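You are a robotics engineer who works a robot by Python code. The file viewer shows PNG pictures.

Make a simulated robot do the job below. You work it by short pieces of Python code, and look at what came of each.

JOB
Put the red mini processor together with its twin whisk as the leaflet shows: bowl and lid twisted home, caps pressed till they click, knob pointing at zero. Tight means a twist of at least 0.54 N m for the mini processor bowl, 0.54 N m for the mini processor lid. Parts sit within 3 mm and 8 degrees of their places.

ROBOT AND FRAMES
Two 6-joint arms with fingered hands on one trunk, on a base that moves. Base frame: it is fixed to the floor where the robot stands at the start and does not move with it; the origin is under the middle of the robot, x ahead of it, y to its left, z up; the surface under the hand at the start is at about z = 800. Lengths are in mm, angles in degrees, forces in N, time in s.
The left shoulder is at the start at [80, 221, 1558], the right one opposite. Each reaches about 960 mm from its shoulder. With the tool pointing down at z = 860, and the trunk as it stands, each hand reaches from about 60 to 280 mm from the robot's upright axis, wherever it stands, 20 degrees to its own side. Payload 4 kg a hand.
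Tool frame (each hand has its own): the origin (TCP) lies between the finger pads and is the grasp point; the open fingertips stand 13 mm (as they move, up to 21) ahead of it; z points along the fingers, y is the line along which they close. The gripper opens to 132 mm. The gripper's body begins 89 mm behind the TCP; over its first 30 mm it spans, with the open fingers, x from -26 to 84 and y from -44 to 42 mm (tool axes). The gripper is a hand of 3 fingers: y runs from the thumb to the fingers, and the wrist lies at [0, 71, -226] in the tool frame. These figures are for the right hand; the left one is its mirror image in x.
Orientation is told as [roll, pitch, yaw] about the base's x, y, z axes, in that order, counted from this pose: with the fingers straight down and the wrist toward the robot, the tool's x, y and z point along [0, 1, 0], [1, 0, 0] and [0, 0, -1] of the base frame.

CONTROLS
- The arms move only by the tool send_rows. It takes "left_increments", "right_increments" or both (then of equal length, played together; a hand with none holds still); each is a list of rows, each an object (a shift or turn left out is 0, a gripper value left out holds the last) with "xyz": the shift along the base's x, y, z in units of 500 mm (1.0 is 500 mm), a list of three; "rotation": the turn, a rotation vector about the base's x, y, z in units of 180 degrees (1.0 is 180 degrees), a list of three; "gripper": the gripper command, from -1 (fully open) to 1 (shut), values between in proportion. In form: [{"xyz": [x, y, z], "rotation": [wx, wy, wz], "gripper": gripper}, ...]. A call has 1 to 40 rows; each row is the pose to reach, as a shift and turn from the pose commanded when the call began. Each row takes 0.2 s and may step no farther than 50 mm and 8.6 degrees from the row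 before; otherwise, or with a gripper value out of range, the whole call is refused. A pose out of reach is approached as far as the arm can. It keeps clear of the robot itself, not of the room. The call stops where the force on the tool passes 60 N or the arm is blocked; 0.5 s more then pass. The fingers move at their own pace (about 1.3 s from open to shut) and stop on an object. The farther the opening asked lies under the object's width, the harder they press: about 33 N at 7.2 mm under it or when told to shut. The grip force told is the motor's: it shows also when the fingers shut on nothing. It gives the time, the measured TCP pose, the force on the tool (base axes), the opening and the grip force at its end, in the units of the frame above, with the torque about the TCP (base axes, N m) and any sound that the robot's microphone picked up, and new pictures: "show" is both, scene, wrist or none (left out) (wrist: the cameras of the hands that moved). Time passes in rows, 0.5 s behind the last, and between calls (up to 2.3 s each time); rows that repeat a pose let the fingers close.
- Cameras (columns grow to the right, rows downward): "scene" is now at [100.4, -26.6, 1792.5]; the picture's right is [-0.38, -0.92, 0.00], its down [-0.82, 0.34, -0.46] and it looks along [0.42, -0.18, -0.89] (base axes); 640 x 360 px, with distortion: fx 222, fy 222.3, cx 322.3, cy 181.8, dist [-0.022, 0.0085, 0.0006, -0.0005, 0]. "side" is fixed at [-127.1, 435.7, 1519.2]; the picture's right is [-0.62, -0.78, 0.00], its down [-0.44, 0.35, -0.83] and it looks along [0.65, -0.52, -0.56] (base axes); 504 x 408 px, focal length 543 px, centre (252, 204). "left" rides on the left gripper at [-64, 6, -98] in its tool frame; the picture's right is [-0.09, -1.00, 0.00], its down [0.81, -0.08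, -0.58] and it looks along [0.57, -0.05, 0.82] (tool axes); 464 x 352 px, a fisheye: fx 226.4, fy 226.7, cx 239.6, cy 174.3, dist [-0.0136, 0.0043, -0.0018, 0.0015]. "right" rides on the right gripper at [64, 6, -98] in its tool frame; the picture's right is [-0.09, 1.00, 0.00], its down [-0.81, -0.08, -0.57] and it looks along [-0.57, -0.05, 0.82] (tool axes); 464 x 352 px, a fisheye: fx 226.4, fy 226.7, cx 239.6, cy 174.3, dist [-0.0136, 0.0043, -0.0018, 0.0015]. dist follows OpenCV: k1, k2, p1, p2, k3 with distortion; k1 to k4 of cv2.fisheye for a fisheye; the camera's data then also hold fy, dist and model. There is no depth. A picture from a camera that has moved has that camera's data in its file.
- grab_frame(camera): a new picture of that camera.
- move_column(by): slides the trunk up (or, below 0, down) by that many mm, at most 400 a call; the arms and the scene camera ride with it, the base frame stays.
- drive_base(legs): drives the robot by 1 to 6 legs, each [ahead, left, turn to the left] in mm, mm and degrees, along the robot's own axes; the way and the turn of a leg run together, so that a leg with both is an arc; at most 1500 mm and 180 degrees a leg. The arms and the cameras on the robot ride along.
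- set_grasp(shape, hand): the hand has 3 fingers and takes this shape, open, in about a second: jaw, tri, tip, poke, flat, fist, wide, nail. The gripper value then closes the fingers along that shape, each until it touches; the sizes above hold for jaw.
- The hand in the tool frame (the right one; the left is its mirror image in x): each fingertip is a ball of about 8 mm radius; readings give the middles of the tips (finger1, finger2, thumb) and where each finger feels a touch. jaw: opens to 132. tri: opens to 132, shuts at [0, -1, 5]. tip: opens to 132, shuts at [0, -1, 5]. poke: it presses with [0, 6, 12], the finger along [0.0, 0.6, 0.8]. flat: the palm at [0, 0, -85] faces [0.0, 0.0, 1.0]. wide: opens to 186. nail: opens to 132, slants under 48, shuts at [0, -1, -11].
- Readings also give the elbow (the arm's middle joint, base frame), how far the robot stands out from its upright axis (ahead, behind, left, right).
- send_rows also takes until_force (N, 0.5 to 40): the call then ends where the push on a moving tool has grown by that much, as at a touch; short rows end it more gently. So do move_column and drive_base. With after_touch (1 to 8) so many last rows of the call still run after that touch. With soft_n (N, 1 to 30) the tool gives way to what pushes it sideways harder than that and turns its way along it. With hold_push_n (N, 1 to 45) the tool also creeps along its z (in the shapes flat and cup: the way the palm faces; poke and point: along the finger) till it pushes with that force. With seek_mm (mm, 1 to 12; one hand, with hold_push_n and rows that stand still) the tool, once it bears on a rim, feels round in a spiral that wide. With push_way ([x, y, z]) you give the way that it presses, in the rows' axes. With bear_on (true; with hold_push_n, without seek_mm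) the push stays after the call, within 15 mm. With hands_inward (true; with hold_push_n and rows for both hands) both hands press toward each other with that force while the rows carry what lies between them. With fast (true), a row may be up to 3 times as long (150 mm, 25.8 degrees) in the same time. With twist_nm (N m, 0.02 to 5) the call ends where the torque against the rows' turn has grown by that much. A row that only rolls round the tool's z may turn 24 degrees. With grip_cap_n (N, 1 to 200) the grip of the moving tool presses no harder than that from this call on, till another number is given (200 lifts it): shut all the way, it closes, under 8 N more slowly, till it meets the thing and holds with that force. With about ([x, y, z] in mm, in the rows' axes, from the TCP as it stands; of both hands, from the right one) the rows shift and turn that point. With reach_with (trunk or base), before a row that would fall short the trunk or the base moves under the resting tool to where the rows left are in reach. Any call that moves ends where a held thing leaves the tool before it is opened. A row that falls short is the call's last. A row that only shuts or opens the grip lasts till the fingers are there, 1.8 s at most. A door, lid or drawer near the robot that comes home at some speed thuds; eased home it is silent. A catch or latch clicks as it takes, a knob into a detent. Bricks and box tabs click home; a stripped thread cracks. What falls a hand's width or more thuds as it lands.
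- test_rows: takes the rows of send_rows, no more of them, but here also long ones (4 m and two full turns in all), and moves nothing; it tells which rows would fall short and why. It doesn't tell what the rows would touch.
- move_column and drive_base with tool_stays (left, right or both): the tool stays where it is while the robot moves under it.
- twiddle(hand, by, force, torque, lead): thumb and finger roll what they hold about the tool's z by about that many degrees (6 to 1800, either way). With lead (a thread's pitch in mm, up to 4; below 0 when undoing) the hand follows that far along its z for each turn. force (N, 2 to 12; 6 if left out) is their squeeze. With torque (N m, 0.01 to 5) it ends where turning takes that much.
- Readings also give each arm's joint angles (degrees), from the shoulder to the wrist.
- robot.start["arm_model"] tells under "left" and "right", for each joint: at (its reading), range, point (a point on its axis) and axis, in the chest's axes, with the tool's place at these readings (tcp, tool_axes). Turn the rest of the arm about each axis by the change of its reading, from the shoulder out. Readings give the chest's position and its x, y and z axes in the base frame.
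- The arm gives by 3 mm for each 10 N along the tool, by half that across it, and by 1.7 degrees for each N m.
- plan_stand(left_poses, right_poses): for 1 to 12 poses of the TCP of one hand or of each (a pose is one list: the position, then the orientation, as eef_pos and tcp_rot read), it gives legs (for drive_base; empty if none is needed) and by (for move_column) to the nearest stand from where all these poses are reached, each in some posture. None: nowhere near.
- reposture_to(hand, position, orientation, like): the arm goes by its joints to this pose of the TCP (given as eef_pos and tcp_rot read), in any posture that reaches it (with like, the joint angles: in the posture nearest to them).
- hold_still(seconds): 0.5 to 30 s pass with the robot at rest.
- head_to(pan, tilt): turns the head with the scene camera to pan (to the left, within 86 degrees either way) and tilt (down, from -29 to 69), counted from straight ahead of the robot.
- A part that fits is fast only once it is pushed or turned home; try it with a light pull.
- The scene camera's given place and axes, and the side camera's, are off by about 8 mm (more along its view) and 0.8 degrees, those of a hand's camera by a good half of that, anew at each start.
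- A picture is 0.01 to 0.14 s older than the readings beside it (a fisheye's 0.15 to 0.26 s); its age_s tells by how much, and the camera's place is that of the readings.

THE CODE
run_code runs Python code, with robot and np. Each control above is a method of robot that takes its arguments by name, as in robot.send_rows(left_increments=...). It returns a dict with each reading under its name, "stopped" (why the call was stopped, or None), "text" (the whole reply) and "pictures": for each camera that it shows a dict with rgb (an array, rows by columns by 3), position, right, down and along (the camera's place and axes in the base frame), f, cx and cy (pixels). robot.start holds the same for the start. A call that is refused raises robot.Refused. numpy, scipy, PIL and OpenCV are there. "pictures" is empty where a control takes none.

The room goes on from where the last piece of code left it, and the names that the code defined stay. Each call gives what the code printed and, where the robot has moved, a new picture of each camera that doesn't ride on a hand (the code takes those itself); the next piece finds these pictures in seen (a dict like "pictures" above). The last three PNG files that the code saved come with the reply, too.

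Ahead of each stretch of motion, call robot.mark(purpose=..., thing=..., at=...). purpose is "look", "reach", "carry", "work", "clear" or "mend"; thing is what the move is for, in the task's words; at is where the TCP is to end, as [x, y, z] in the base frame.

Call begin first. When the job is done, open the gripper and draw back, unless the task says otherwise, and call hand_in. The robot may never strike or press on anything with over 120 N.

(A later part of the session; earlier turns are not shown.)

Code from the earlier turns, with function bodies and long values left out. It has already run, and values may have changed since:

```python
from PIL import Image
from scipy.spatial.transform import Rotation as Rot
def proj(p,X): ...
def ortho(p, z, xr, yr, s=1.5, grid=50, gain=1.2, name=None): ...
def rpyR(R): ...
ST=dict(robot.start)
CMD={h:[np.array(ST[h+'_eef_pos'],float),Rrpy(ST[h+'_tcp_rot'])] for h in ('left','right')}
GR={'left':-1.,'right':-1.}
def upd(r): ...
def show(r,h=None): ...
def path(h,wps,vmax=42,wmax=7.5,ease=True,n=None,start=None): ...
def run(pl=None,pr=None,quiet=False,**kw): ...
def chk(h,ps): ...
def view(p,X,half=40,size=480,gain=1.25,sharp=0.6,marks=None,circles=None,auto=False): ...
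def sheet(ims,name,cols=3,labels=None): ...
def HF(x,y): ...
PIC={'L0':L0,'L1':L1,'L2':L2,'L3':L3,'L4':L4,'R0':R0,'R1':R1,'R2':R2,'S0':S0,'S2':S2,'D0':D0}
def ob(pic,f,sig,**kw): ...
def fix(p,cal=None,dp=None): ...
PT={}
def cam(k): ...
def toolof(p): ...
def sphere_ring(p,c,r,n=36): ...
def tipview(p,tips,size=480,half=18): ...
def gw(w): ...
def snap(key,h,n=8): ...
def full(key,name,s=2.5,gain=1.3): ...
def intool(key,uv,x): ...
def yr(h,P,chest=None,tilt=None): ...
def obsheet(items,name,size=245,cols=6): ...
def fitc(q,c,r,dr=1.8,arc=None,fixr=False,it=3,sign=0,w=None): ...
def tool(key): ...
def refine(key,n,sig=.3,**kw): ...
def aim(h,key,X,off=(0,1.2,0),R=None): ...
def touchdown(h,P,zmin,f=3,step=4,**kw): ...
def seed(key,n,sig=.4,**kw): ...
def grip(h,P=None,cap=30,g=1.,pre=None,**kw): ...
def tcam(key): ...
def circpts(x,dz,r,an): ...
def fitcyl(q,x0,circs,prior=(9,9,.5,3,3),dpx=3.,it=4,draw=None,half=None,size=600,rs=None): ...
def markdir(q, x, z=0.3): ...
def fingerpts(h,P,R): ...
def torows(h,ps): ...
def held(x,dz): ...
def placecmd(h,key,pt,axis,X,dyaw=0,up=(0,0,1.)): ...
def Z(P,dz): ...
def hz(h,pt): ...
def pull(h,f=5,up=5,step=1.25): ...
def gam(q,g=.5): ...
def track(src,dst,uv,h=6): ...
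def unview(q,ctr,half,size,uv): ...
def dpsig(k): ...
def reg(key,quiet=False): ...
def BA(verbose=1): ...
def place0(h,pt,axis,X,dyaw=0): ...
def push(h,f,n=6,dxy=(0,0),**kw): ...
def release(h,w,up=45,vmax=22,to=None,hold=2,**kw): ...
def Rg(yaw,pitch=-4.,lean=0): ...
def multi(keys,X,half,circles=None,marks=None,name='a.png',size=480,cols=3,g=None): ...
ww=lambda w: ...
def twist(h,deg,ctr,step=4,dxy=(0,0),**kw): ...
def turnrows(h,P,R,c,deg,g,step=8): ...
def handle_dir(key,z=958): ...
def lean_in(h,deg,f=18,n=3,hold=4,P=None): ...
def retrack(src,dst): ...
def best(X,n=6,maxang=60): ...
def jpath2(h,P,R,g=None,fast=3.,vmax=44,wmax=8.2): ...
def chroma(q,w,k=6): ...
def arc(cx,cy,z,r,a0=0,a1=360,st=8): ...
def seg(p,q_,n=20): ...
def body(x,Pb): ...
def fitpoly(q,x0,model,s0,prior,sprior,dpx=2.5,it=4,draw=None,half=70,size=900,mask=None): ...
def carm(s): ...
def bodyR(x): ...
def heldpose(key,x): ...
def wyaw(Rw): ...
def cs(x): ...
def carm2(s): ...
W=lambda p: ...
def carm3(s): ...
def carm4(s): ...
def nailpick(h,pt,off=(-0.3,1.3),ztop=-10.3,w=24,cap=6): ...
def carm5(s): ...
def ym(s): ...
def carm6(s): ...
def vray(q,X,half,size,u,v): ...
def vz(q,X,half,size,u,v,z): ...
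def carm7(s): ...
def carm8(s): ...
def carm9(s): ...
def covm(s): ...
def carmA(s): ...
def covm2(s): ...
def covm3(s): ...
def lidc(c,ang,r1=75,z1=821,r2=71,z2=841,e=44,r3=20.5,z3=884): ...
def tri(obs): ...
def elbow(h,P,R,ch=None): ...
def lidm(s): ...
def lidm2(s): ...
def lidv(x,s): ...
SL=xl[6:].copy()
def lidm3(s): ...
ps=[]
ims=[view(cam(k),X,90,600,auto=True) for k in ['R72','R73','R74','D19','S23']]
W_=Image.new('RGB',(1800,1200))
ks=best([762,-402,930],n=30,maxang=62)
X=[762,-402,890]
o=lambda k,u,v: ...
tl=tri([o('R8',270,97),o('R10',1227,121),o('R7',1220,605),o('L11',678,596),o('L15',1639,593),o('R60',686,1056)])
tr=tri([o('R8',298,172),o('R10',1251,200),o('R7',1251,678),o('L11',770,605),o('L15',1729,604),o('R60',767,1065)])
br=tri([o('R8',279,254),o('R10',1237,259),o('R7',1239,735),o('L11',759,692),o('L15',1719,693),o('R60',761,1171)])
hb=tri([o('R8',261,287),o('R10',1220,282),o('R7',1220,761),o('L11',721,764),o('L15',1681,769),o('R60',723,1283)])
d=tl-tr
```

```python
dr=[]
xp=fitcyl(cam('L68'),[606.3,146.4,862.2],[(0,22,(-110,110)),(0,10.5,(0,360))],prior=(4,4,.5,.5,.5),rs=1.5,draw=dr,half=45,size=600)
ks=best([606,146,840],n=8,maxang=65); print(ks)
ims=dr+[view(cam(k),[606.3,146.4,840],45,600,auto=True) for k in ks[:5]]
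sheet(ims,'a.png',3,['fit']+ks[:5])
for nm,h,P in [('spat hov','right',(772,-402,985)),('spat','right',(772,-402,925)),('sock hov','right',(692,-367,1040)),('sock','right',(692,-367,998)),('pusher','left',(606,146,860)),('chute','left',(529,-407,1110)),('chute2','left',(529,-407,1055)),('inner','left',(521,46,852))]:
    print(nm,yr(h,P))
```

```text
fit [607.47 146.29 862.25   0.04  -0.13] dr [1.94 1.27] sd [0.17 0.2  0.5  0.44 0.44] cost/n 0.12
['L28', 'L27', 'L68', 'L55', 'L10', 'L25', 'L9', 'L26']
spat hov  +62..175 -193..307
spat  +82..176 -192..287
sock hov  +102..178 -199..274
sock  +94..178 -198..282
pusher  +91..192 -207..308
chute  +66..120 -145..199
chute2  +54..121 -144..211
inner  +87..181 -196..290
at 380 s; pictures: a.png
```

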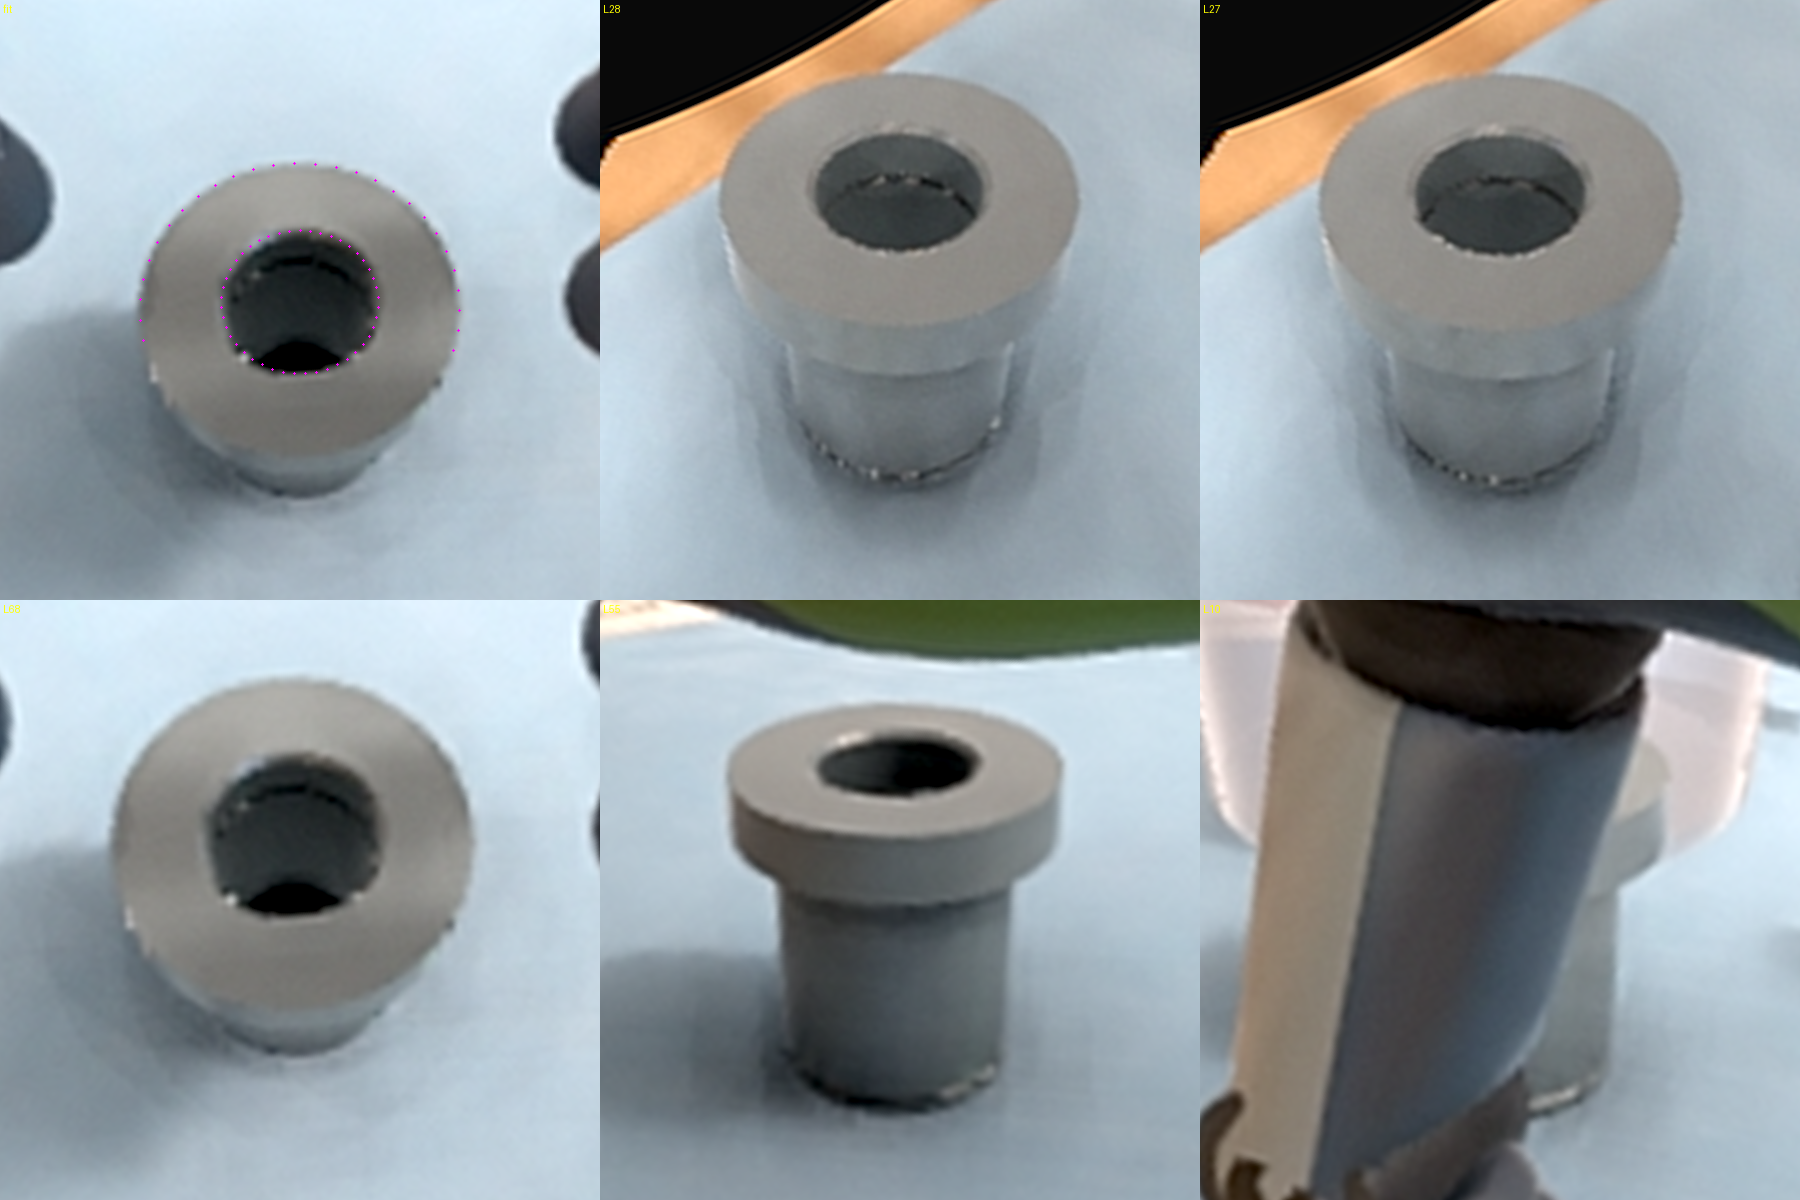

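```python
robot.mark(purpose='clear',thing='mini processor lid (left hand reaches for the grey pusher)',at=[570,-412,1060])
Pe,Re,_=ps[-1]; Pe=Pe.copy(); Pe[2]=987.6
CMD['right']=[Pe.copy(),Re.copy()]
R1=Rot.from_euler('z',3.5,degrees=True).as_matrix()@Re
P1=np.array([Pe[0]+1.0,Pe[1]-.3,991.5])
pr=[[Pe+(P1-Pe)*.5,Rot.from_euler('z',1.8,degrees=True).as_matrix()@Re,1.0],[P1,R1,1.0],[P1,R1,ww(168)],[P1,R1,ww(168)],[P1,R1,ww(168)],[P1,R1,ww(168)]]
GR['right']=ww(168)
pr+=path('right',[(Z(P1,72),Rg(118,0),None)],vmax=22,start=(P1,R1)); pr+=[pr[-1]]*2
tgt=aim('left','L68',[607.2,146.3,862.0],off=(0,1.5,0)); print(tgt)
pl=path('left',[(tgt,None,None)],vmax=12); pl+=[pl[-1]]*2
pl=[[CMD['left'][0],CMD['left'][1],GR['left']]]*(len(pr)-len(pl))+pl
assert chk('right',pr) and chk('left',pl)
r=run(pl,pr)
snap('R75','right'); snap('L69','left'); snap('D20','side'); snap('S25','scene')
full('R75','a.png'); full('L69','b.png')
```

```text
[608.91557414 145.90639633 862.8460183 ]
right reach margin 249 bend max 116 roll -131..-119
Traceback (most recent call last):
  File "code195", line 12, in <module>
    assert chk('right',pr) and chk('left',pl)
           ^^^^^^^^^^^^^^^^^^^^^^^^^^^^^^^^^^
AssertionError
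at 380 s; pictures: none, as the robot has not moved
```

```python
print(yr('right',(570,-412,1055)))
GR['right']=1.0
pr=[[Pe+(P1-Pe)*.5,Rot.from_euler('z',1.8,degrees=True).as_matrix()@Re,1.0],[P1,R1,1.0]]+[[P1,R1,ww(168)]]*4
GR['right']=ww(168)
pr+=path('right',[(Z(P1,30),Rg(117,0),None),(Z(P1,70),Rg(128,0),None)],vmax=22,start=(P1,R1)); pr+=[pr[-1]]*2
pl=path('left',[(tgt-[.3,0,.3],None,None)],vmax=12); pl+=[pl[-1]]*2
pl=[[CMD['left'][0],CMD['left'][1],GR['left']]]*(len(pr)-len(pl))+pl
assert chk('right',pr) and chk('left',pl)
r=run(pl,pr)
snap('R75','right'); snap('L69','left'); snap('D20','side'); snap('S25','scene')
full('R75','a.png'); full('L69','b.png')
```

```text
+121..173 -197..249
right reach margin 249 bend max 111 roll -137..-119
left reach margin 193 bend max 74 roll 160..162
t=383.7 stop=None
 left pos [607.4, 147.3, 861.0] rot [0.0, -3.0, -143.9] F [-0.3, -0.2, 0.2] T [0.01, -0.03, 0.01] w 61.2 g 0.1 q [21.4, 5.1, 0.0, 98.0, -12.1, -68.0, -160.2]
 right pos [571.1, -412.6, 1060.7] rot [-0.1, -0.1, 128.0] F [0.0, -0.4, 0.6] T [0.03, 0.02, 0.02] w 165.9 g 0.0 q [-17.6, 15.7, 0.0, 119.9, -38.7, -111.1, -136.8]
  left_mean force: [0.08, 0.08, 0.06]
  right_mean force: [-0.45, 0.6, 0.61]
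  left joints allow a turn about the tool's z of: [10.0, -90.0]
  right joints allow a turn about the tool's z of: [10.0, -40.0]
R75 tcp [ 571.2 -412.8 1061.1] read-cam [-0.2  0.4 -0.7] tcp-cmd [ 0.4 -0.7 -0.4]
L69 tcp [607.8 146.8 860.9] read-cam [-0.7  1.   0.2] tcp-cmd [-0.8  0.9 -1.6]
at 384 s; pictures: scene, side, a.png, b.png
```

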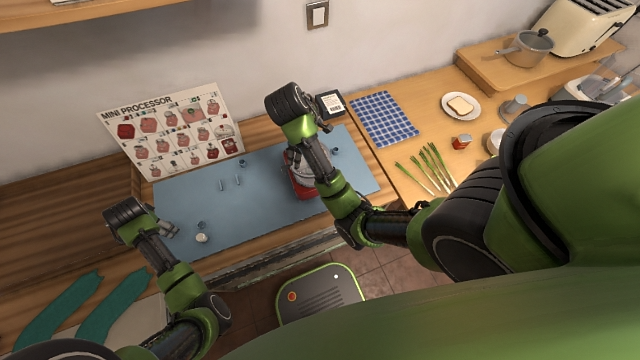

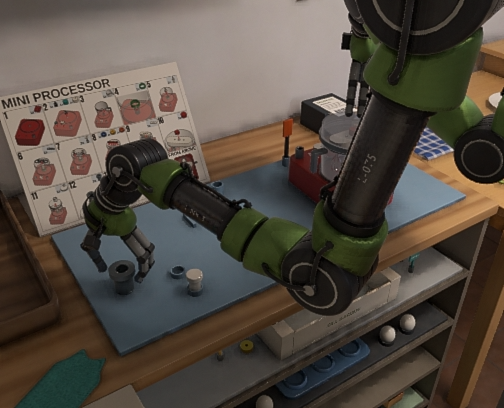

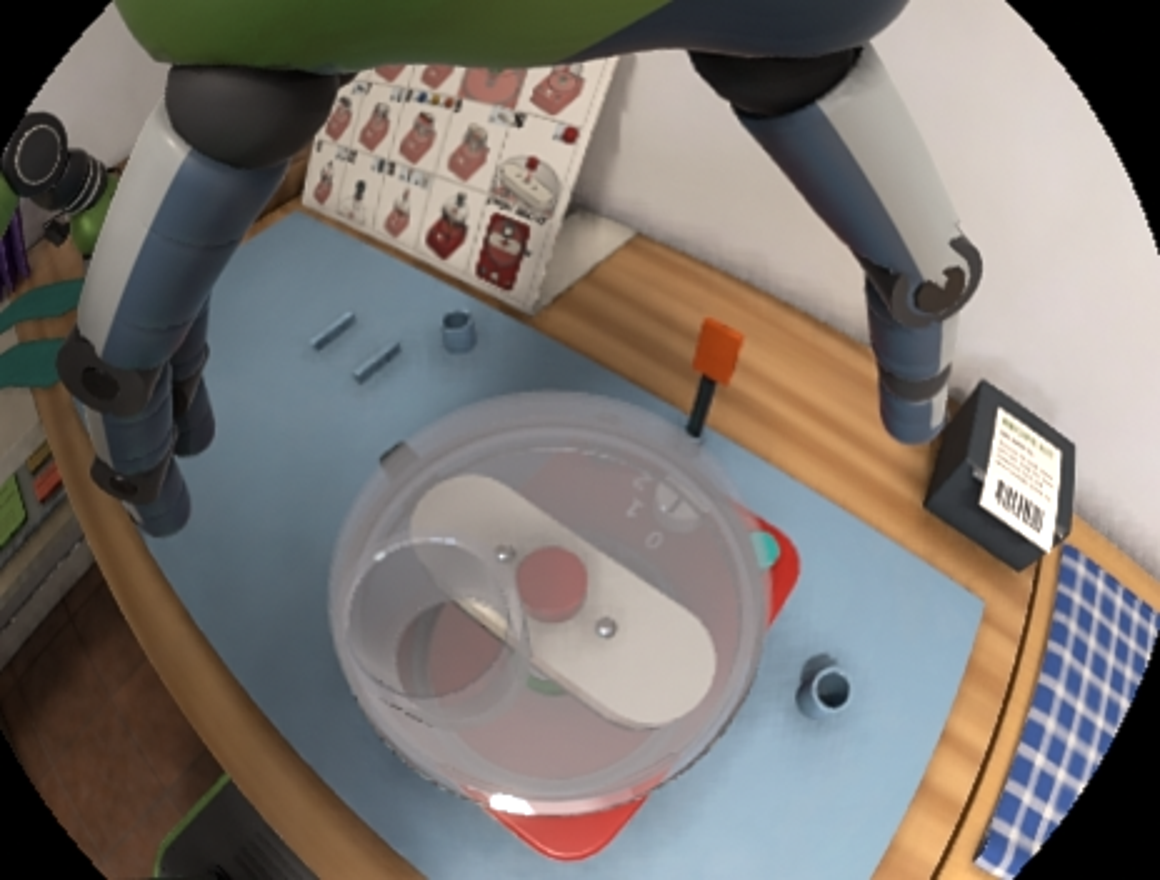

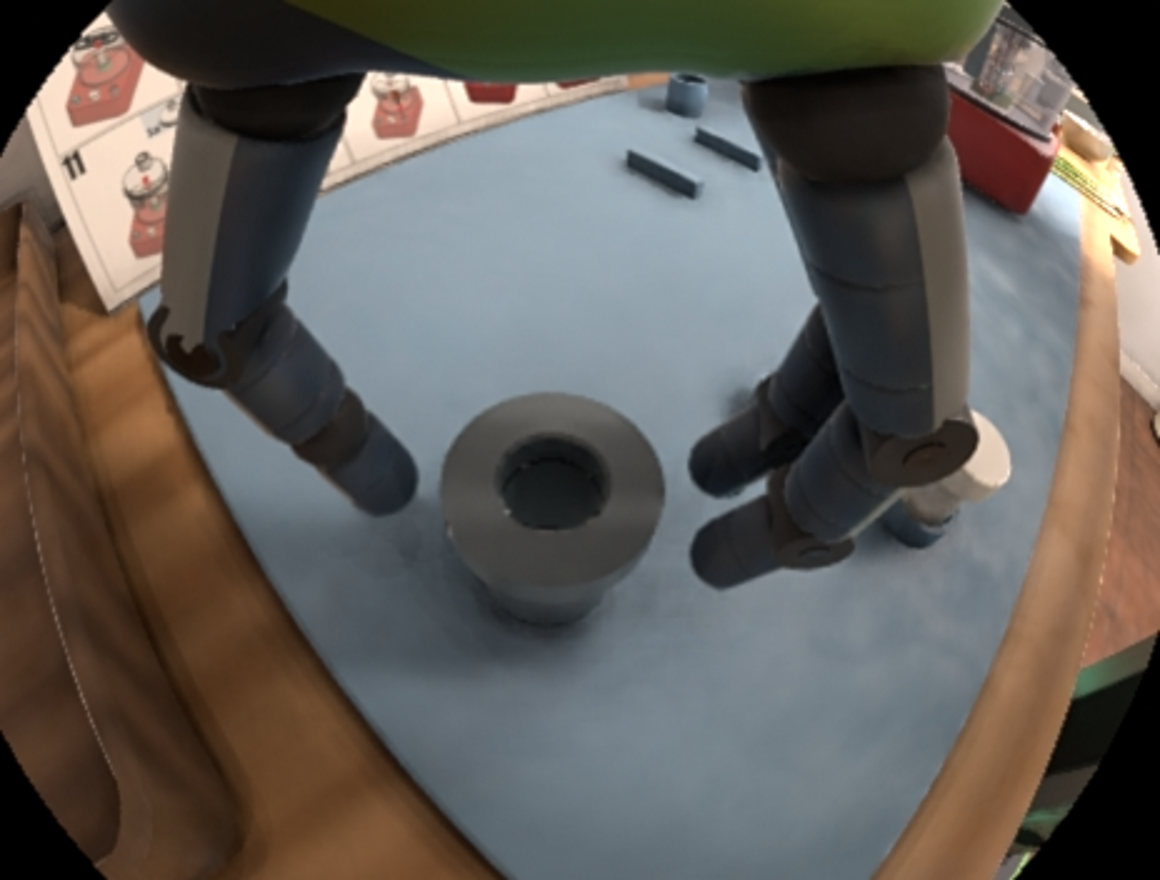

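```python
PT['spTL']=tl; PT['spTR']=tr; PT['spH']=hb
q=cam('R75')
for k in ['spTL','spTR','spH','matBR','d0','d2','tealP','knobP','sock']:
    print(k,((np.array([463,351])-proj(q,PT[k])+.5)*2.5).round(0))
dr=[]
x=fitpoly(q,[570.5,-412.5,967.5,0,0,168],lambda s:[arc(0,0,s[2],s[1],0,360,4),arc(s[3],0,s[5],s[4],0,360,6),arc(s[3],0,s[6],s[4],110,250,8)],SL,(3,3,1,.5,.5,4),[.4]*8,draw=dr,half=110,size=1000)
dr[0].save('a.png')
```

```text
spTL [705. 319.]
spTR [742. 336.]
spH [693. 434.]
matBR [983. 604.]
d0 [648. 535.]
d2 [635. 476.]
tealP [754. 541.]
knobP [677. 491.]
sock [599. 424.]
fit [ 569.44 -413.6   968.24   -0.25   -0.27  169.97] shape [73.32 72.08 32.82 40.72 19.08 75.12 30.7  22.77] sd [0.24 0.2  0.65 0.29 0.22 0.51] cost/n 0.11
at 384 s; pictures: a.png
```

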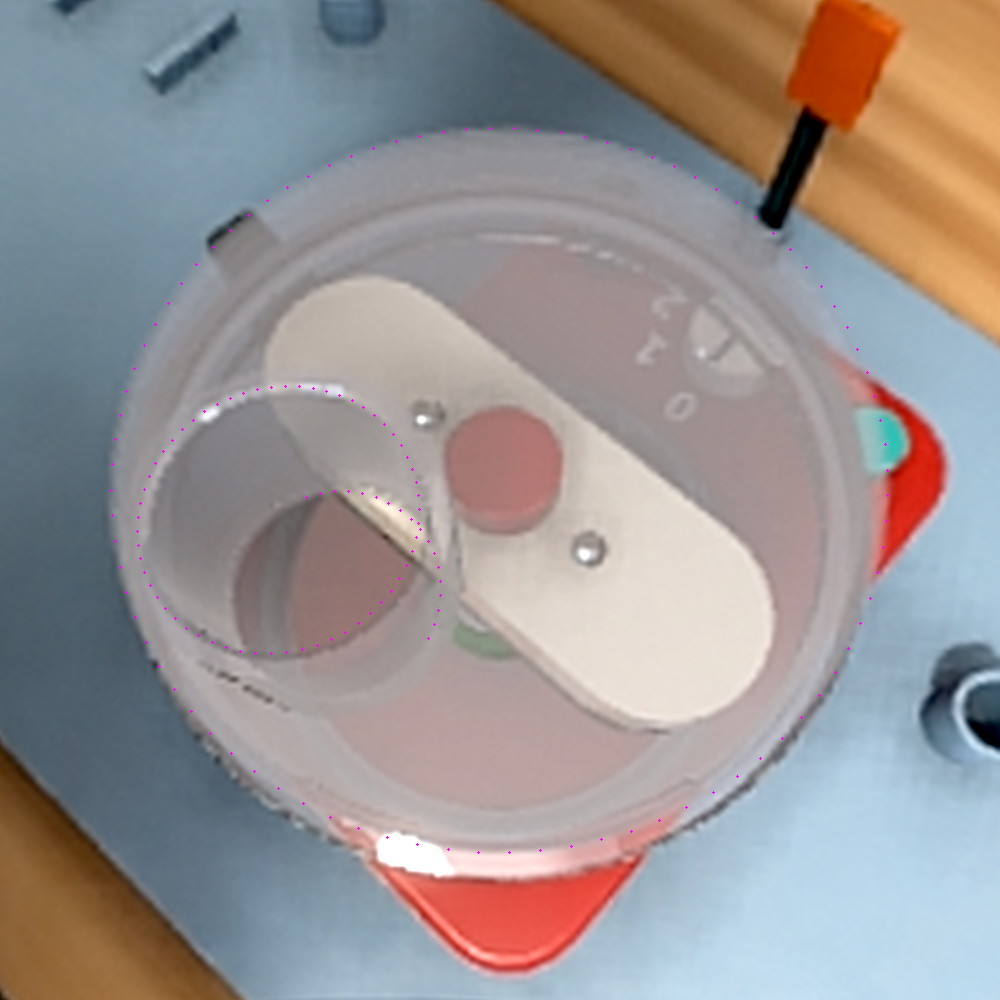

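```python
ob('R75',HF,.7,spTL=(708,320),spTR=(742,336),spH=(694,434),matBR=(985,602))
reg('R75'); q=cam('R75')
ims=[ortho(q,z,(440,740),(-560,-260),s=3,grid=20) for z in (882,958,977.6)]
sheet(ims[:2],'a.png',2); ims[2].save('b.png')
```

```text
R75 dp [-0.18  0.53  0.    0.08  0.03  0.02] {'spTL': (0.8, 0.5), 'spTR': (-0.5, 0.0), 'spH': (0.1, 0.1), 'matBR': (0.6, -0.6)}
at 384 s; pictures: a.png, b.png
```

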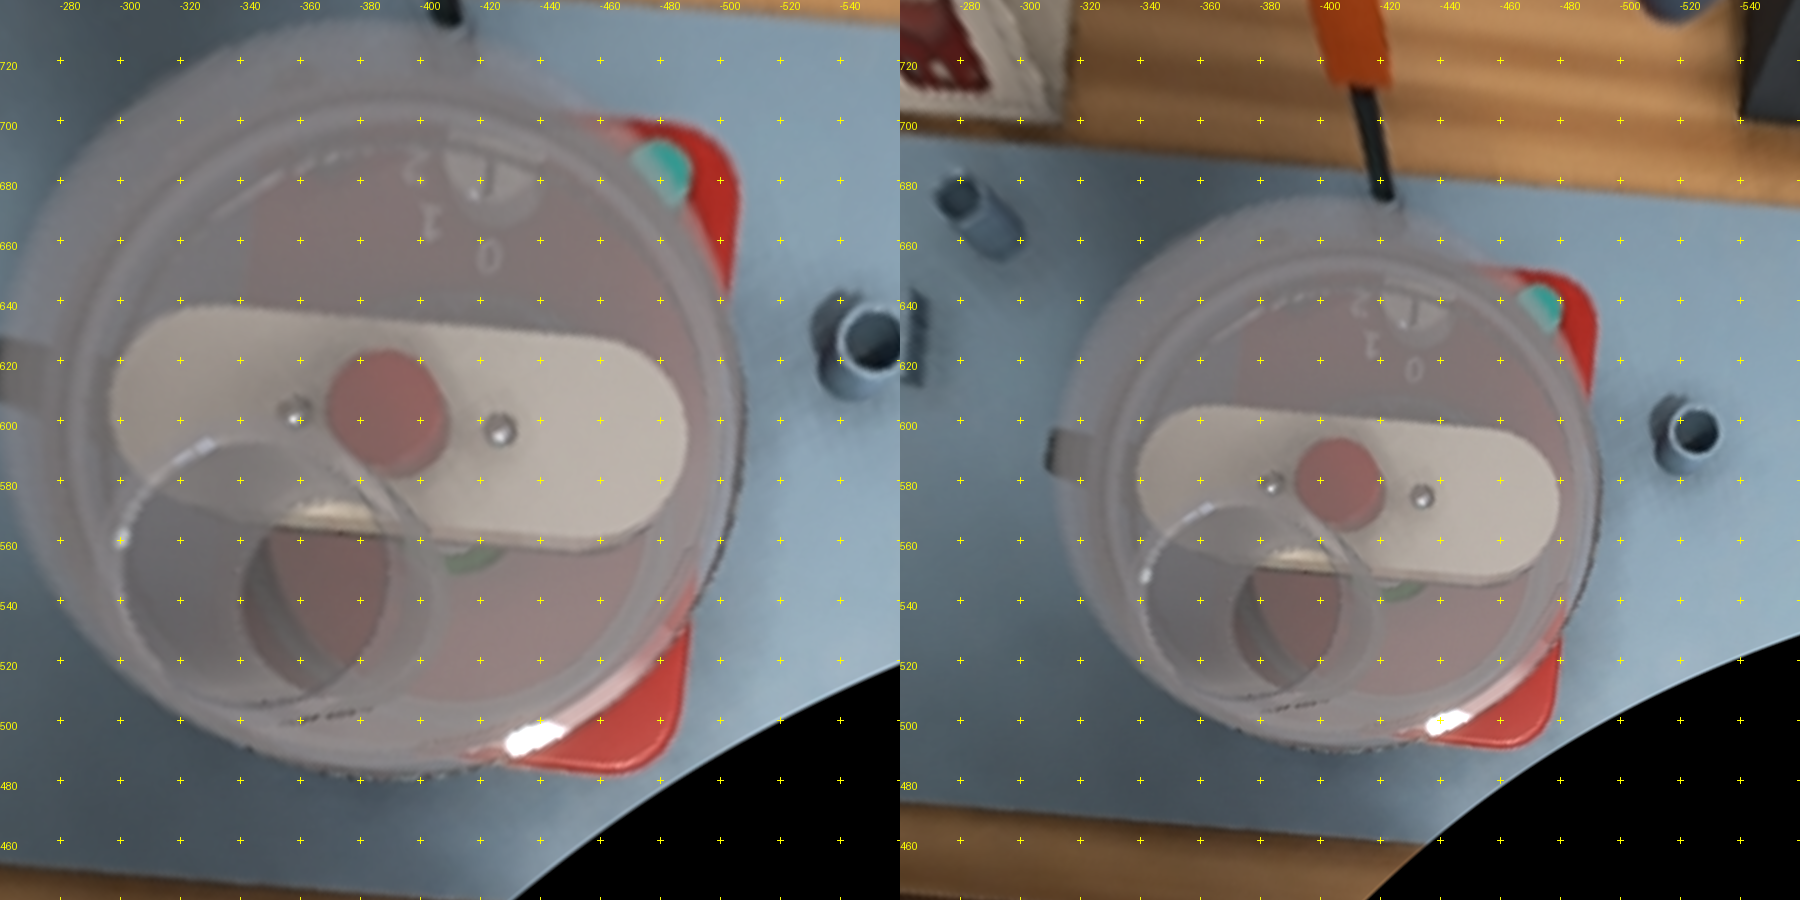

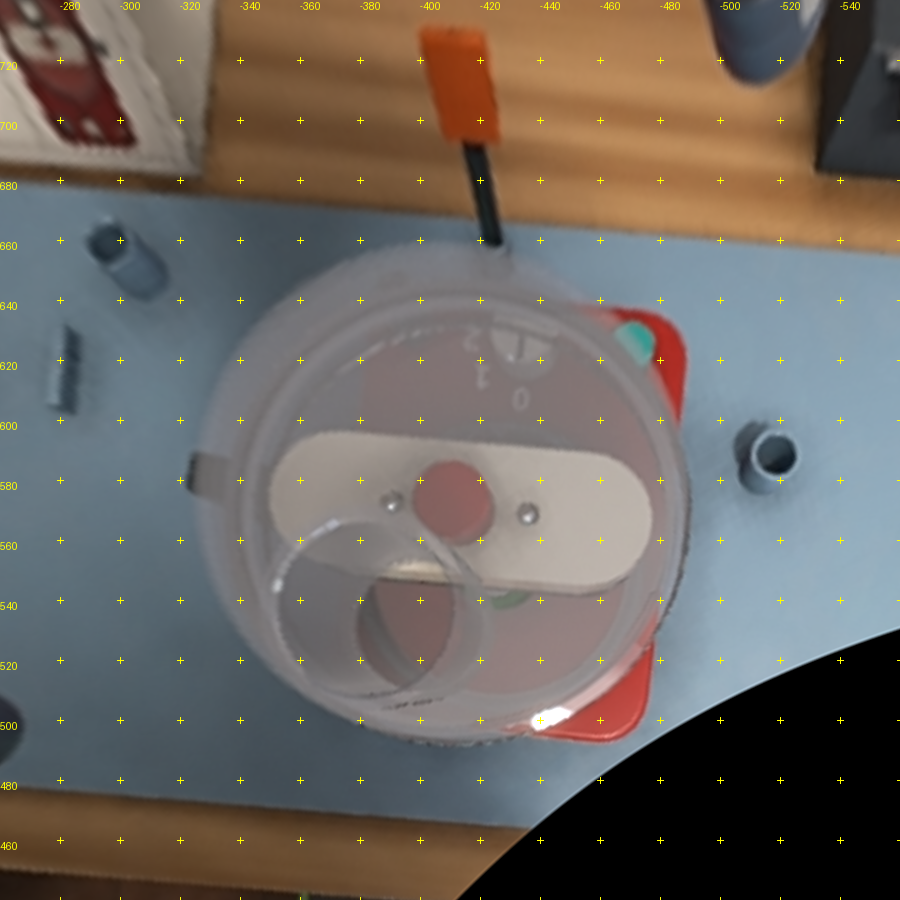

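```python
dr=[]
xq=fitcyl(tcam('L69'),[0,-1,1],[(0,24,(-110,110)),(0,11.7,(0,360))],prior=(4,4,1.5,2,2),rs=.5,draw=dr,half=45,size=600)
print(ST['left_fingertips'])
dr[0].save('a.png')
```

```text
fit [ 0.35 -0.06  1.41  2.73  0.87] dr [-0.12  0.57] sd [0.71 0.12 1.16 0.54 0.49] cost/n 0.07
[[-12.1, 38.8, 5.4], [12.7, 38.6, 4.8], [0.1, -39.6, 3.8]]
at 384 s; pictures: a.png
```

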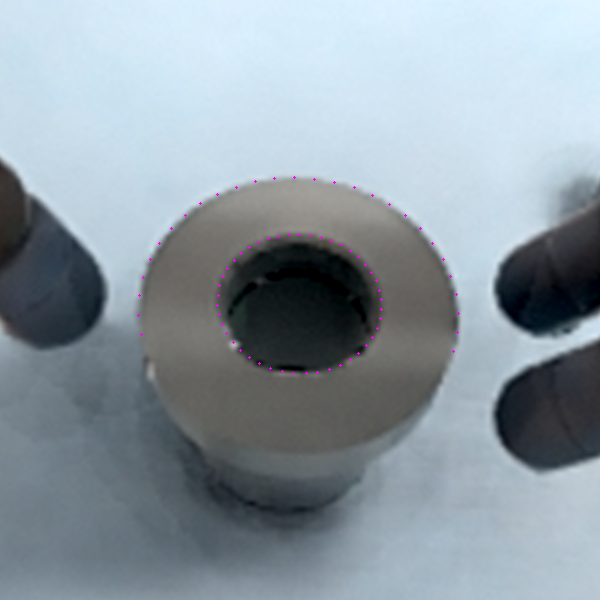

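```python
robot.mark(purpose='reach',thing='grey pusher',at=[607,147,862])
P,R=CMD['left']
r=grip('left',P=P-R[:,1]*0.8+[0,0,.5],cap=10,pre=gw(52))
snap('L70','left')
r=upd(robot.set_grasp(shape='jaw',hand='right')); GR['right']=-1.; show(r,'right')
dr=[]
xq=fitcyl(tcam('L70'),[0,-1,1],[(0,24,(-70,70)),(0,12,(0,360))],prior=(4,4,1.5,2,2),rs=.3,draw=dr,half=45,size=600)
dr[0].save('a.png')
```

```text
t=385.7 stop=None
 left pos [609.3, 146.8, 861.3] rot [0.0, -3.0, -143.9] F [-0.5, -0.3, 0.2] T [0.02, 0.03, 0.01] w 40.4 g 10.2 q [21.5, 5.3, 0.0, 97.8, -12.1, -68.0, -160.2]
  left_mean force: [-0.05, 0.18, 0.04]
  left_touch: [[-8.7, 23.9, 5.2], [7.8, 25.3, 5.3], [1.1, -21.2, 4.1]]
  right_mean force: [0.11, 0.12, 0.28]
  left joints allow a turn about the tool's z of: [10.0, -90.0]
[[-12.0, 29.0, 5.6], [12.2, 29.4, 4.7], [0.4, -27.7, 4.1]]
L70 tcp [609.5 147.5 860.8] read-cam [-0.4 -1.4  0.9] tcp-cmd [ 0.3  1.1 -2.2]
t=386.6 stop=None
 right pos [571.1, -412.5, 1060.5] rot [-0.1, -0.1, 127.9] F [0.3, -0.3, 0.0] T [0.0, 0.02, -0.03] w 132.0 g 0.1 q [-17.7, 15.7, 0.0, 119.9, -38.7, -111.1, -136.7]
  left_touch: [[-9.2, 24.0, 4.9], [8.5, 24.6, 4.8], [0.9, -21.2, 4.2]]
fit [ 0.79 -1.94  0.36  3.11 -0.8 ] dr [-0.14  0.03] sd [0.61 0.12 1.01 0.56 0.84] cost/n 0.15
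at 387 s; pictures: scene, side, a.png
```

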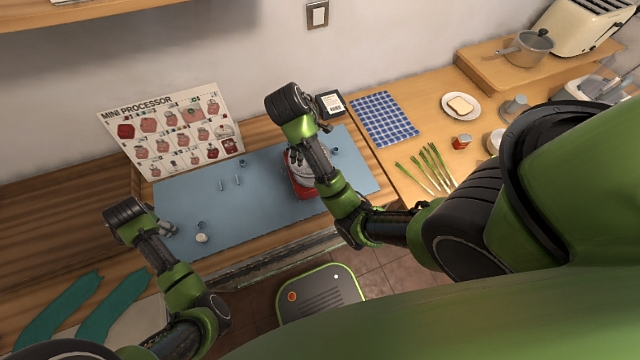

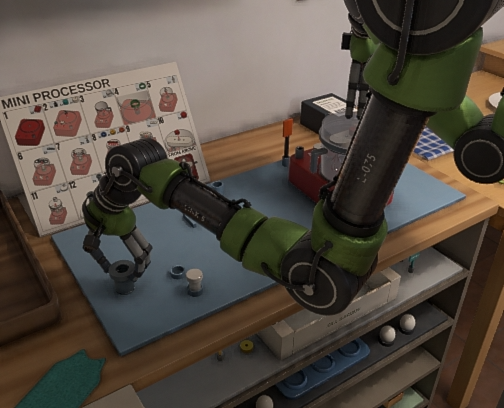

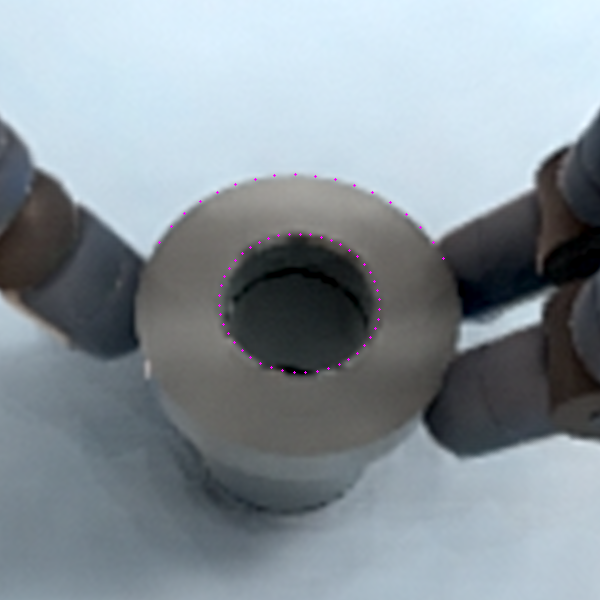

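```python
for P in [(600,120,930),(570,0,1020),(545,-150,1085),(530,-300,1108),(529,-406,1108)]: print(P,yr('left',P))
for P in [(630,-440,1075),(660,-540,1065),(690,-650,1040),(740,-600,1030)]: print(P,yr('right',P))
```

```text
(600, 120, 930)  +105..188 -206..289
(570, 0, 1020)  +113..170 -192..250
(545, -150, 1085)  +111..146 -173..209
(530, -300, 1108)  +89..128 -155..194
(529, -406, 1108)  +66..120 -145..199
(630, -440, 1075)  +114..169 -193..249
(660, -540, 1065)  +94..159 -182..246
(690, -650, 1040)  +69..150 -171..251
(740, -600, 1030)  +65..156 -176..268
at 387 s; pictures: none, as the robot has not moved
```

```python
robot.mark(purpose='carry',thing='grey pusher',at=[530,-405,1107])
P,R=CMD['left']
pl=path('left',[(Z(P,30),None,None),((596,100,965),Rg(214,-3),None),((570,-20,1035),Rg(203,-3),None),((548,-160,1088),Rg(188,-3),None),((535,-300,1110),Rg(180,-3),None),((531,-405.5,1108),Rg(180,-3),None)],vmax=42); pl+=[pl[-1]]*2
pr=path('right',[((630,-440,1075),Rg(132,0),gw(110)),((675,-545,1065),Rg(136,0),gw(70)),((705,-645,1040),Rg(140,0),gw(40))],vmax=38)
assert chk('left',pl) and chk('right',pr)
wr=lambda p:p[0]+p[1]@np.array([0,71,-226])
print(len(pl),len(pr),min(np.linalg.norm(wr(a)-wr(pr[min(i,len(pr)-1)])) for i,a in enumerate(pl)))
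r=run(pl,pr)
snap('L71','left'); snap('R76','right'); snap('D21','side'); snap('S26','scene')
full('L71','a.png'); full('R76','b.png')
```

```text
left reach margin 205 bend max 111 roll 144..161
right reach margin 158 bend max 110 roll -160..-138
20 10 273.14811033478304
t=391.5 stop=None
 left pos [530.5, -405.0, 1107.9] rot [0.1, -2.9, -179.9] F [0.0, 0.0, 0.0] T [-0.01, 0.0, 0.02] w 40.4 g 9.7 q [-48.0, 31.6, 0.0, 103.7, -30.1, -107.7, -144.1]
 right pos [703.9, -644.3, 1038.6] rot [-0.2, 0.0, 140.2] F [-1.5, 0.6, 0.5] T [0.06, -0.02, 0.03] w 39.0 g 0.0 q [11.7, 30.7, 0.0, 91.1, -15.2, -84.2, -159.6]
  left_mean force: [0.37, -0.1, -0.3]
  left_touch: [[-9.2, 24.0, 4.4], [7.5, 24.8, 4.6], [0.5, -20.7, 3.5]]
  right_mean force: [-0.02, -0.13, -0.02]
  left joints allow a turn about the tool's z of: [30.0, -20.0]
  right joints allow a turn about the tool's z of: [70.0, -10.0]
L71 tcp [ 530.7 -405.1 1107.5] read-cam [-0.3  0.1  0.8] tcp-cmd [-0.3  0.4 -0.5]
R76 tcp [ 704.4 -645.  1037.9] read-cam [-1.   1.5  1.5] tcp-cmd [-0.6 -0.  -2.1]
at 392 s; pictures: scene, side, a.png, b.png
```

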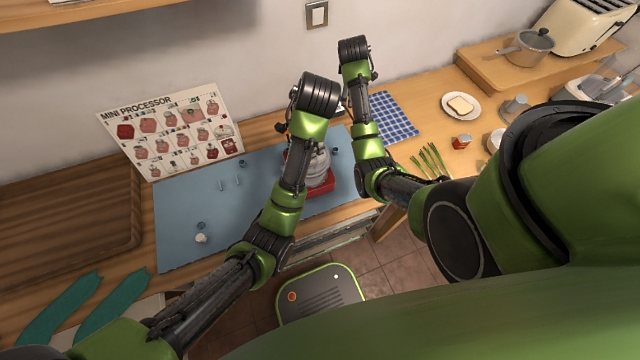

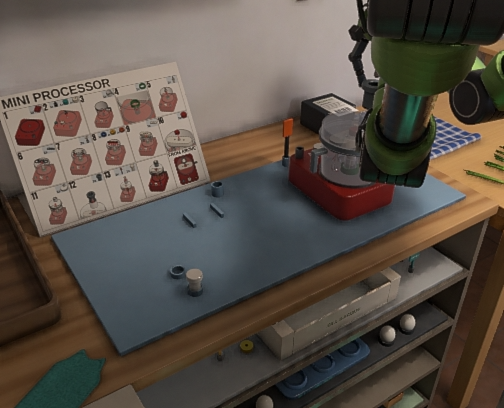

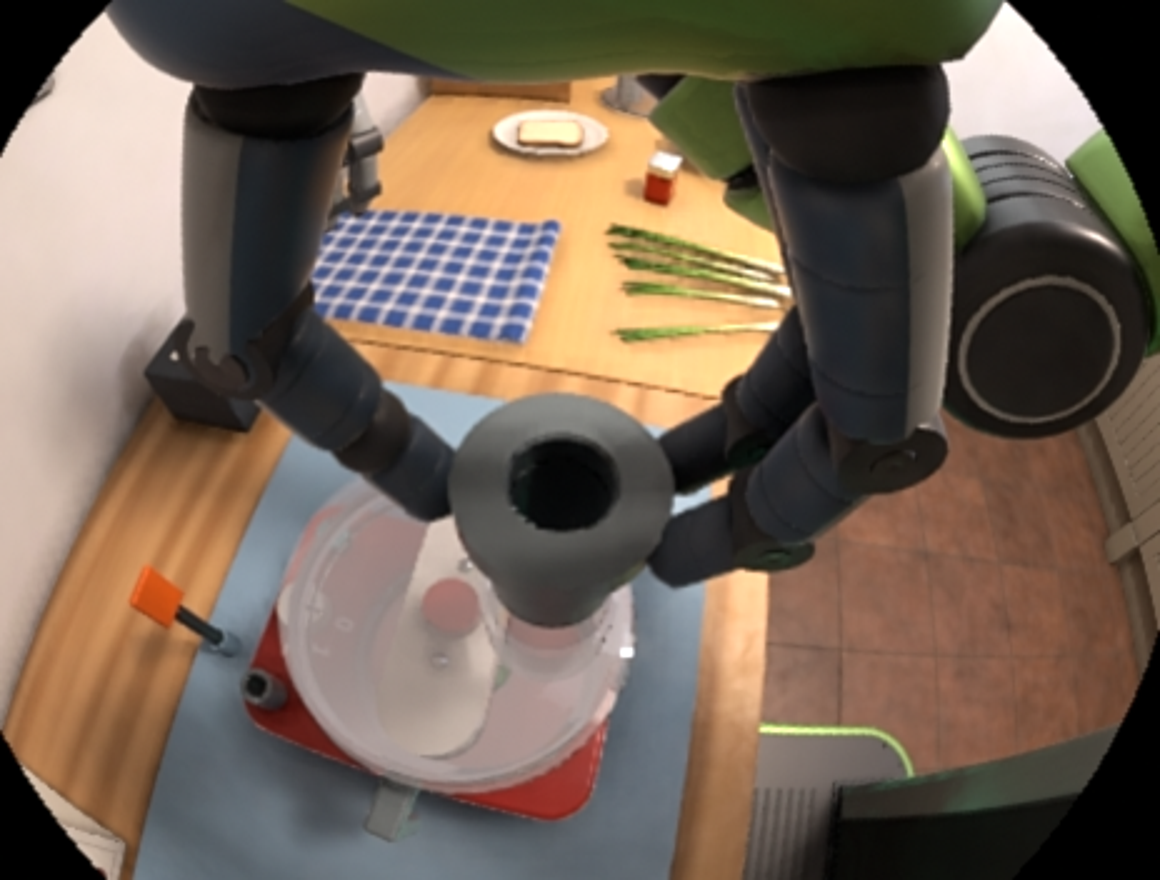

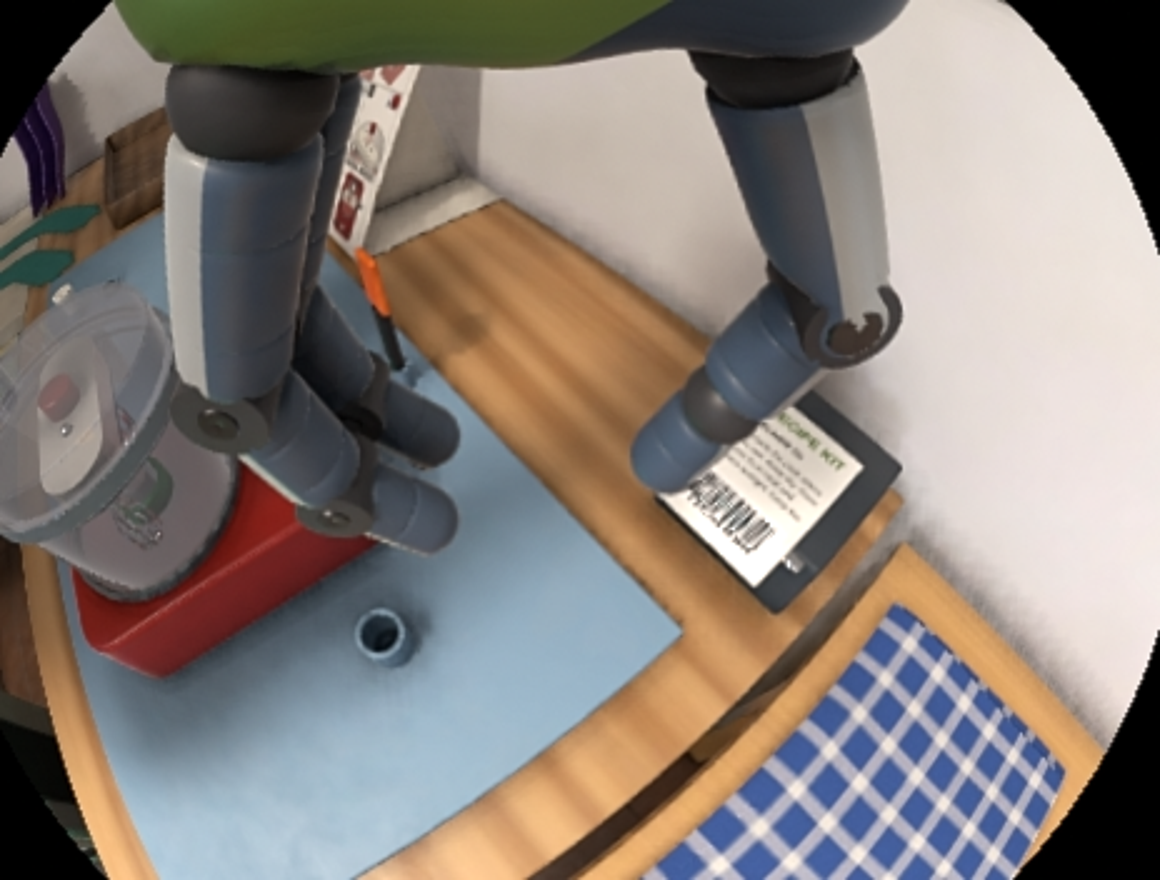

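```python
dr=[]
xr=fitcyl(cam('R75'),[569.5,-413,990.5],[(0,12.2,(-100,100))],prior=(4,4,.3,.3,.3),rs=1,draw=dr,half=30,size=600)
xl=fitpoly(cam('R75'),[569.5,-413,968,0,0,170],lambda s:[arc(0,0,s[2],s[1],0,360,4),arc(s[3],0,s[5],s[4],0,360,6),arc(s[3],0,s[6],s[4],110,250,8)],SL,(3,3,1,.5,.5,4),[.4]*8)
CH=body(xl,np.array([[xl[9],0,xl[11]]]))[0]; print('chute top',CH.round(1))
PT['redP']=np.array([xr[0],xr[1],990.5])
ob('L71',HF,.7,spTL=(131,601),spTR=(146,566),redP=(451,603),spH=(221,638))
reg('L71')
xq=fitcyl(tcam('L71'),[0.5,-2,0.5],[(0,23.9,(-70,70)),(0,12,(0,360)),(-50.4,17.5,(140,220))],prior=(4,4,1.5,2,2),rs=.3,draw=dr,half=50,size=600)
ims=dr+[view(cam('L71'),CH,50,600,auto=True,circles=[(CH[0],CH[1],CH[2],19.1),(CH[0],CH[1],CH[2],22.7)])]
pt,axs=held(xq,-50.4); Pm,Rm=tool('L71'); print('pusher bottom',(Pm+Rm@pt).round(1),'axis',(Rm@axs).round(3))
ims.append(view(cam('D21'),CH,70,600,auto=True,circles=[(CH[0],CH[1],CH[2],22.7)]))
sheet(ims,'a.png',2)
```

```text
fit [ 569.76 -413.07  990.5     0.      0.01] dr [-0.24] sd [0.23 0.17 0.3  0.3  0.3 ] cost/n 0.04
fit [ 569.18 -412.73  968.08    0.05   -0.31  171.65] shape [73.32 72.06 32.73 40.42 19.21 74.94 30.86 22.77] sd [0.24 0.2  0.65 0.29 0.21 0.58] cost/n 0.09
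chute top [ 528.8 -406.9 1042.8]
L71 dp [ 0.41 -0.18  0.3  -0.03 -0.08 -0.03] {'spTL': (-0.1, -0.6), 'spTR': (-0.0, 1.0), 'redP': (0.0, -0.2), 'spH': (0.8, 0.6)}
fit [ 0.47 -2.18  1.28  3.75  0.4 ] dr [-0.05  0.17  0.09] sd [0.47 0.09 0.75 0.3  0.4 ] cost/n 0.08
pusher bottom [ 529.9 -405.5 1058.8] axis [-0.017 -0.005  1.   ]
at 392 s; pictures: a.png
```

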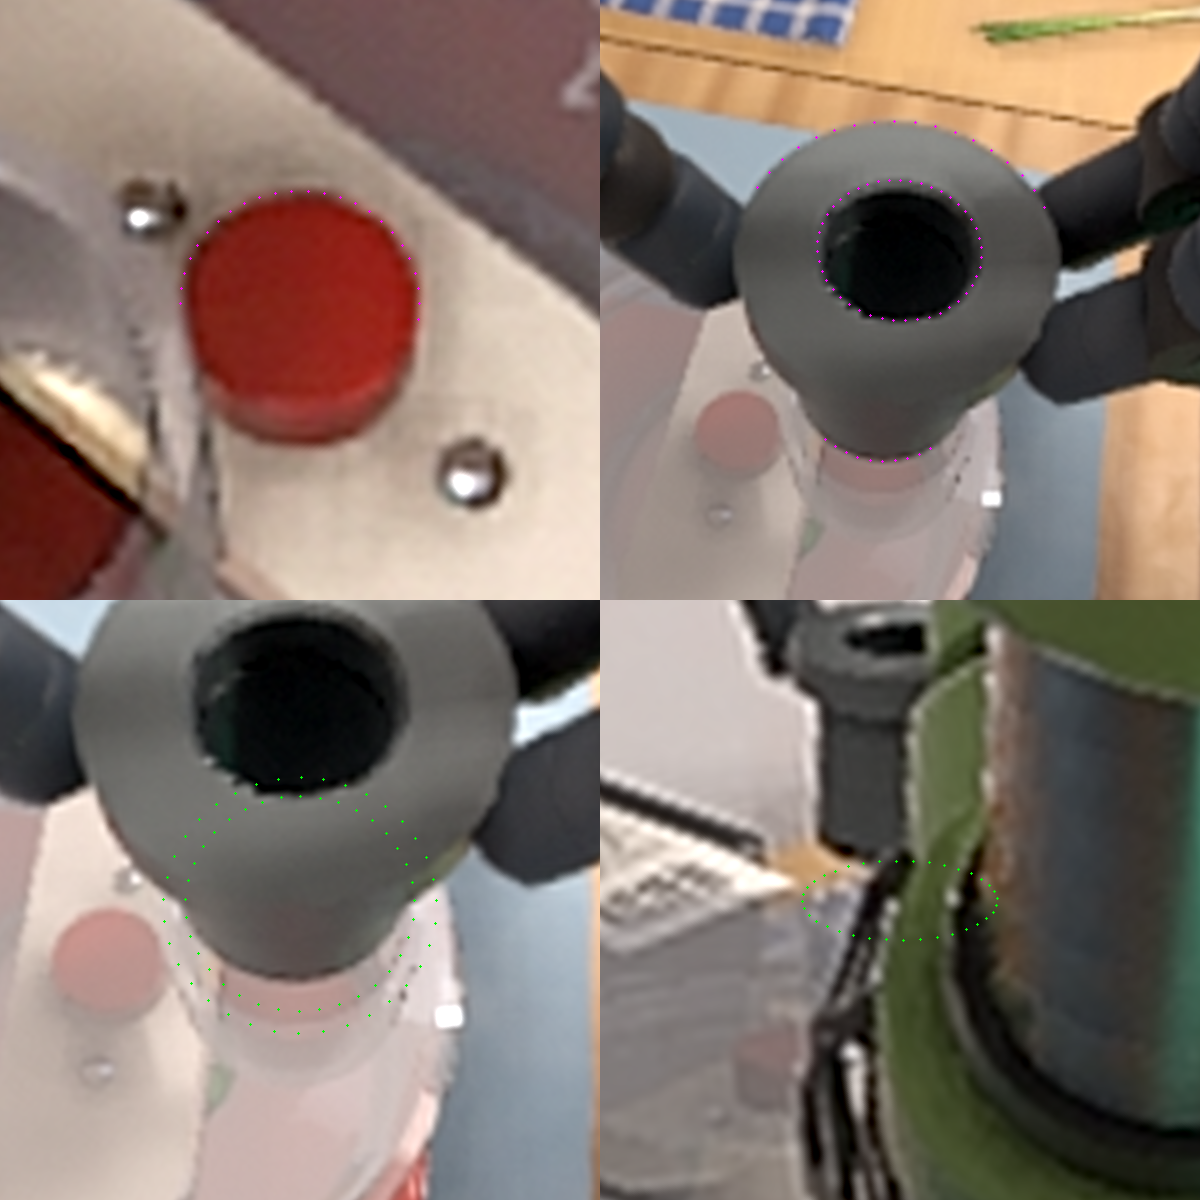

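```python
robot.mark(purpose='carry',thing='grey pusher (into the chute)',at=[530,-406,1052])
Pn,Rn=placecmd('left','L71',pt,axs*.6+.4*Rm.T@np.array([0,0,1.]),[528.9,-406.5,1058.8])
print(Pn,rpyR(Rn))
ps=[[np.array([Pn[0],Pn[1],z]),Rn,GR['left']] for z in np.r_[1104,1099,np.arange(1094,1046,-5.),1047]]
assert chk('left',ps)
r=run(ps,None,until_force=4)
snap('L72','left'); full('L72','a.png')
```

```text
[ 530.49910769 -406.32999105 1107.97998046] [  0.18528332  -3.57180907 179.98937971]
left reach margin 203 bend max 108 roll 140..144
t=394.8 stop=stopped in row 13 (left hand): the force on the tool changed by as much as was asked; the commanded pose now lies on the row's line, as far along as the tool got
 left pos [529.7, -405.1, 1051.2] rot [0.2, -3.6, -179.9] F [-0.3, -1.1, 1.3] T [-0.02, -0.01, -0.02] w 39.9 g 9.6 q [-47.7, 26.8, 0.0, 100.6, -28.4, -101.3, -140.0]
  left_touch: [[-8.9, 22.4, 5.1], [8.2, 24.1, 4.5], [0.6, -22.2, 4.5]]
  left joints allow a turn about the tool's z of: [40.0, -30.0]
  stopped in row 13 (left hand): the force on the tool changed by as much as was asked; the commanded pose now lies on the row's line, as far along as the tool got
L72 tcp [ 530.  -405.3 1050.4] read-cam [-0.6  0.4  1.6] tcp-cmd [ 0.3 -0.2 -0.8]
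at 395 s; pictures: scene, side, a.png
```

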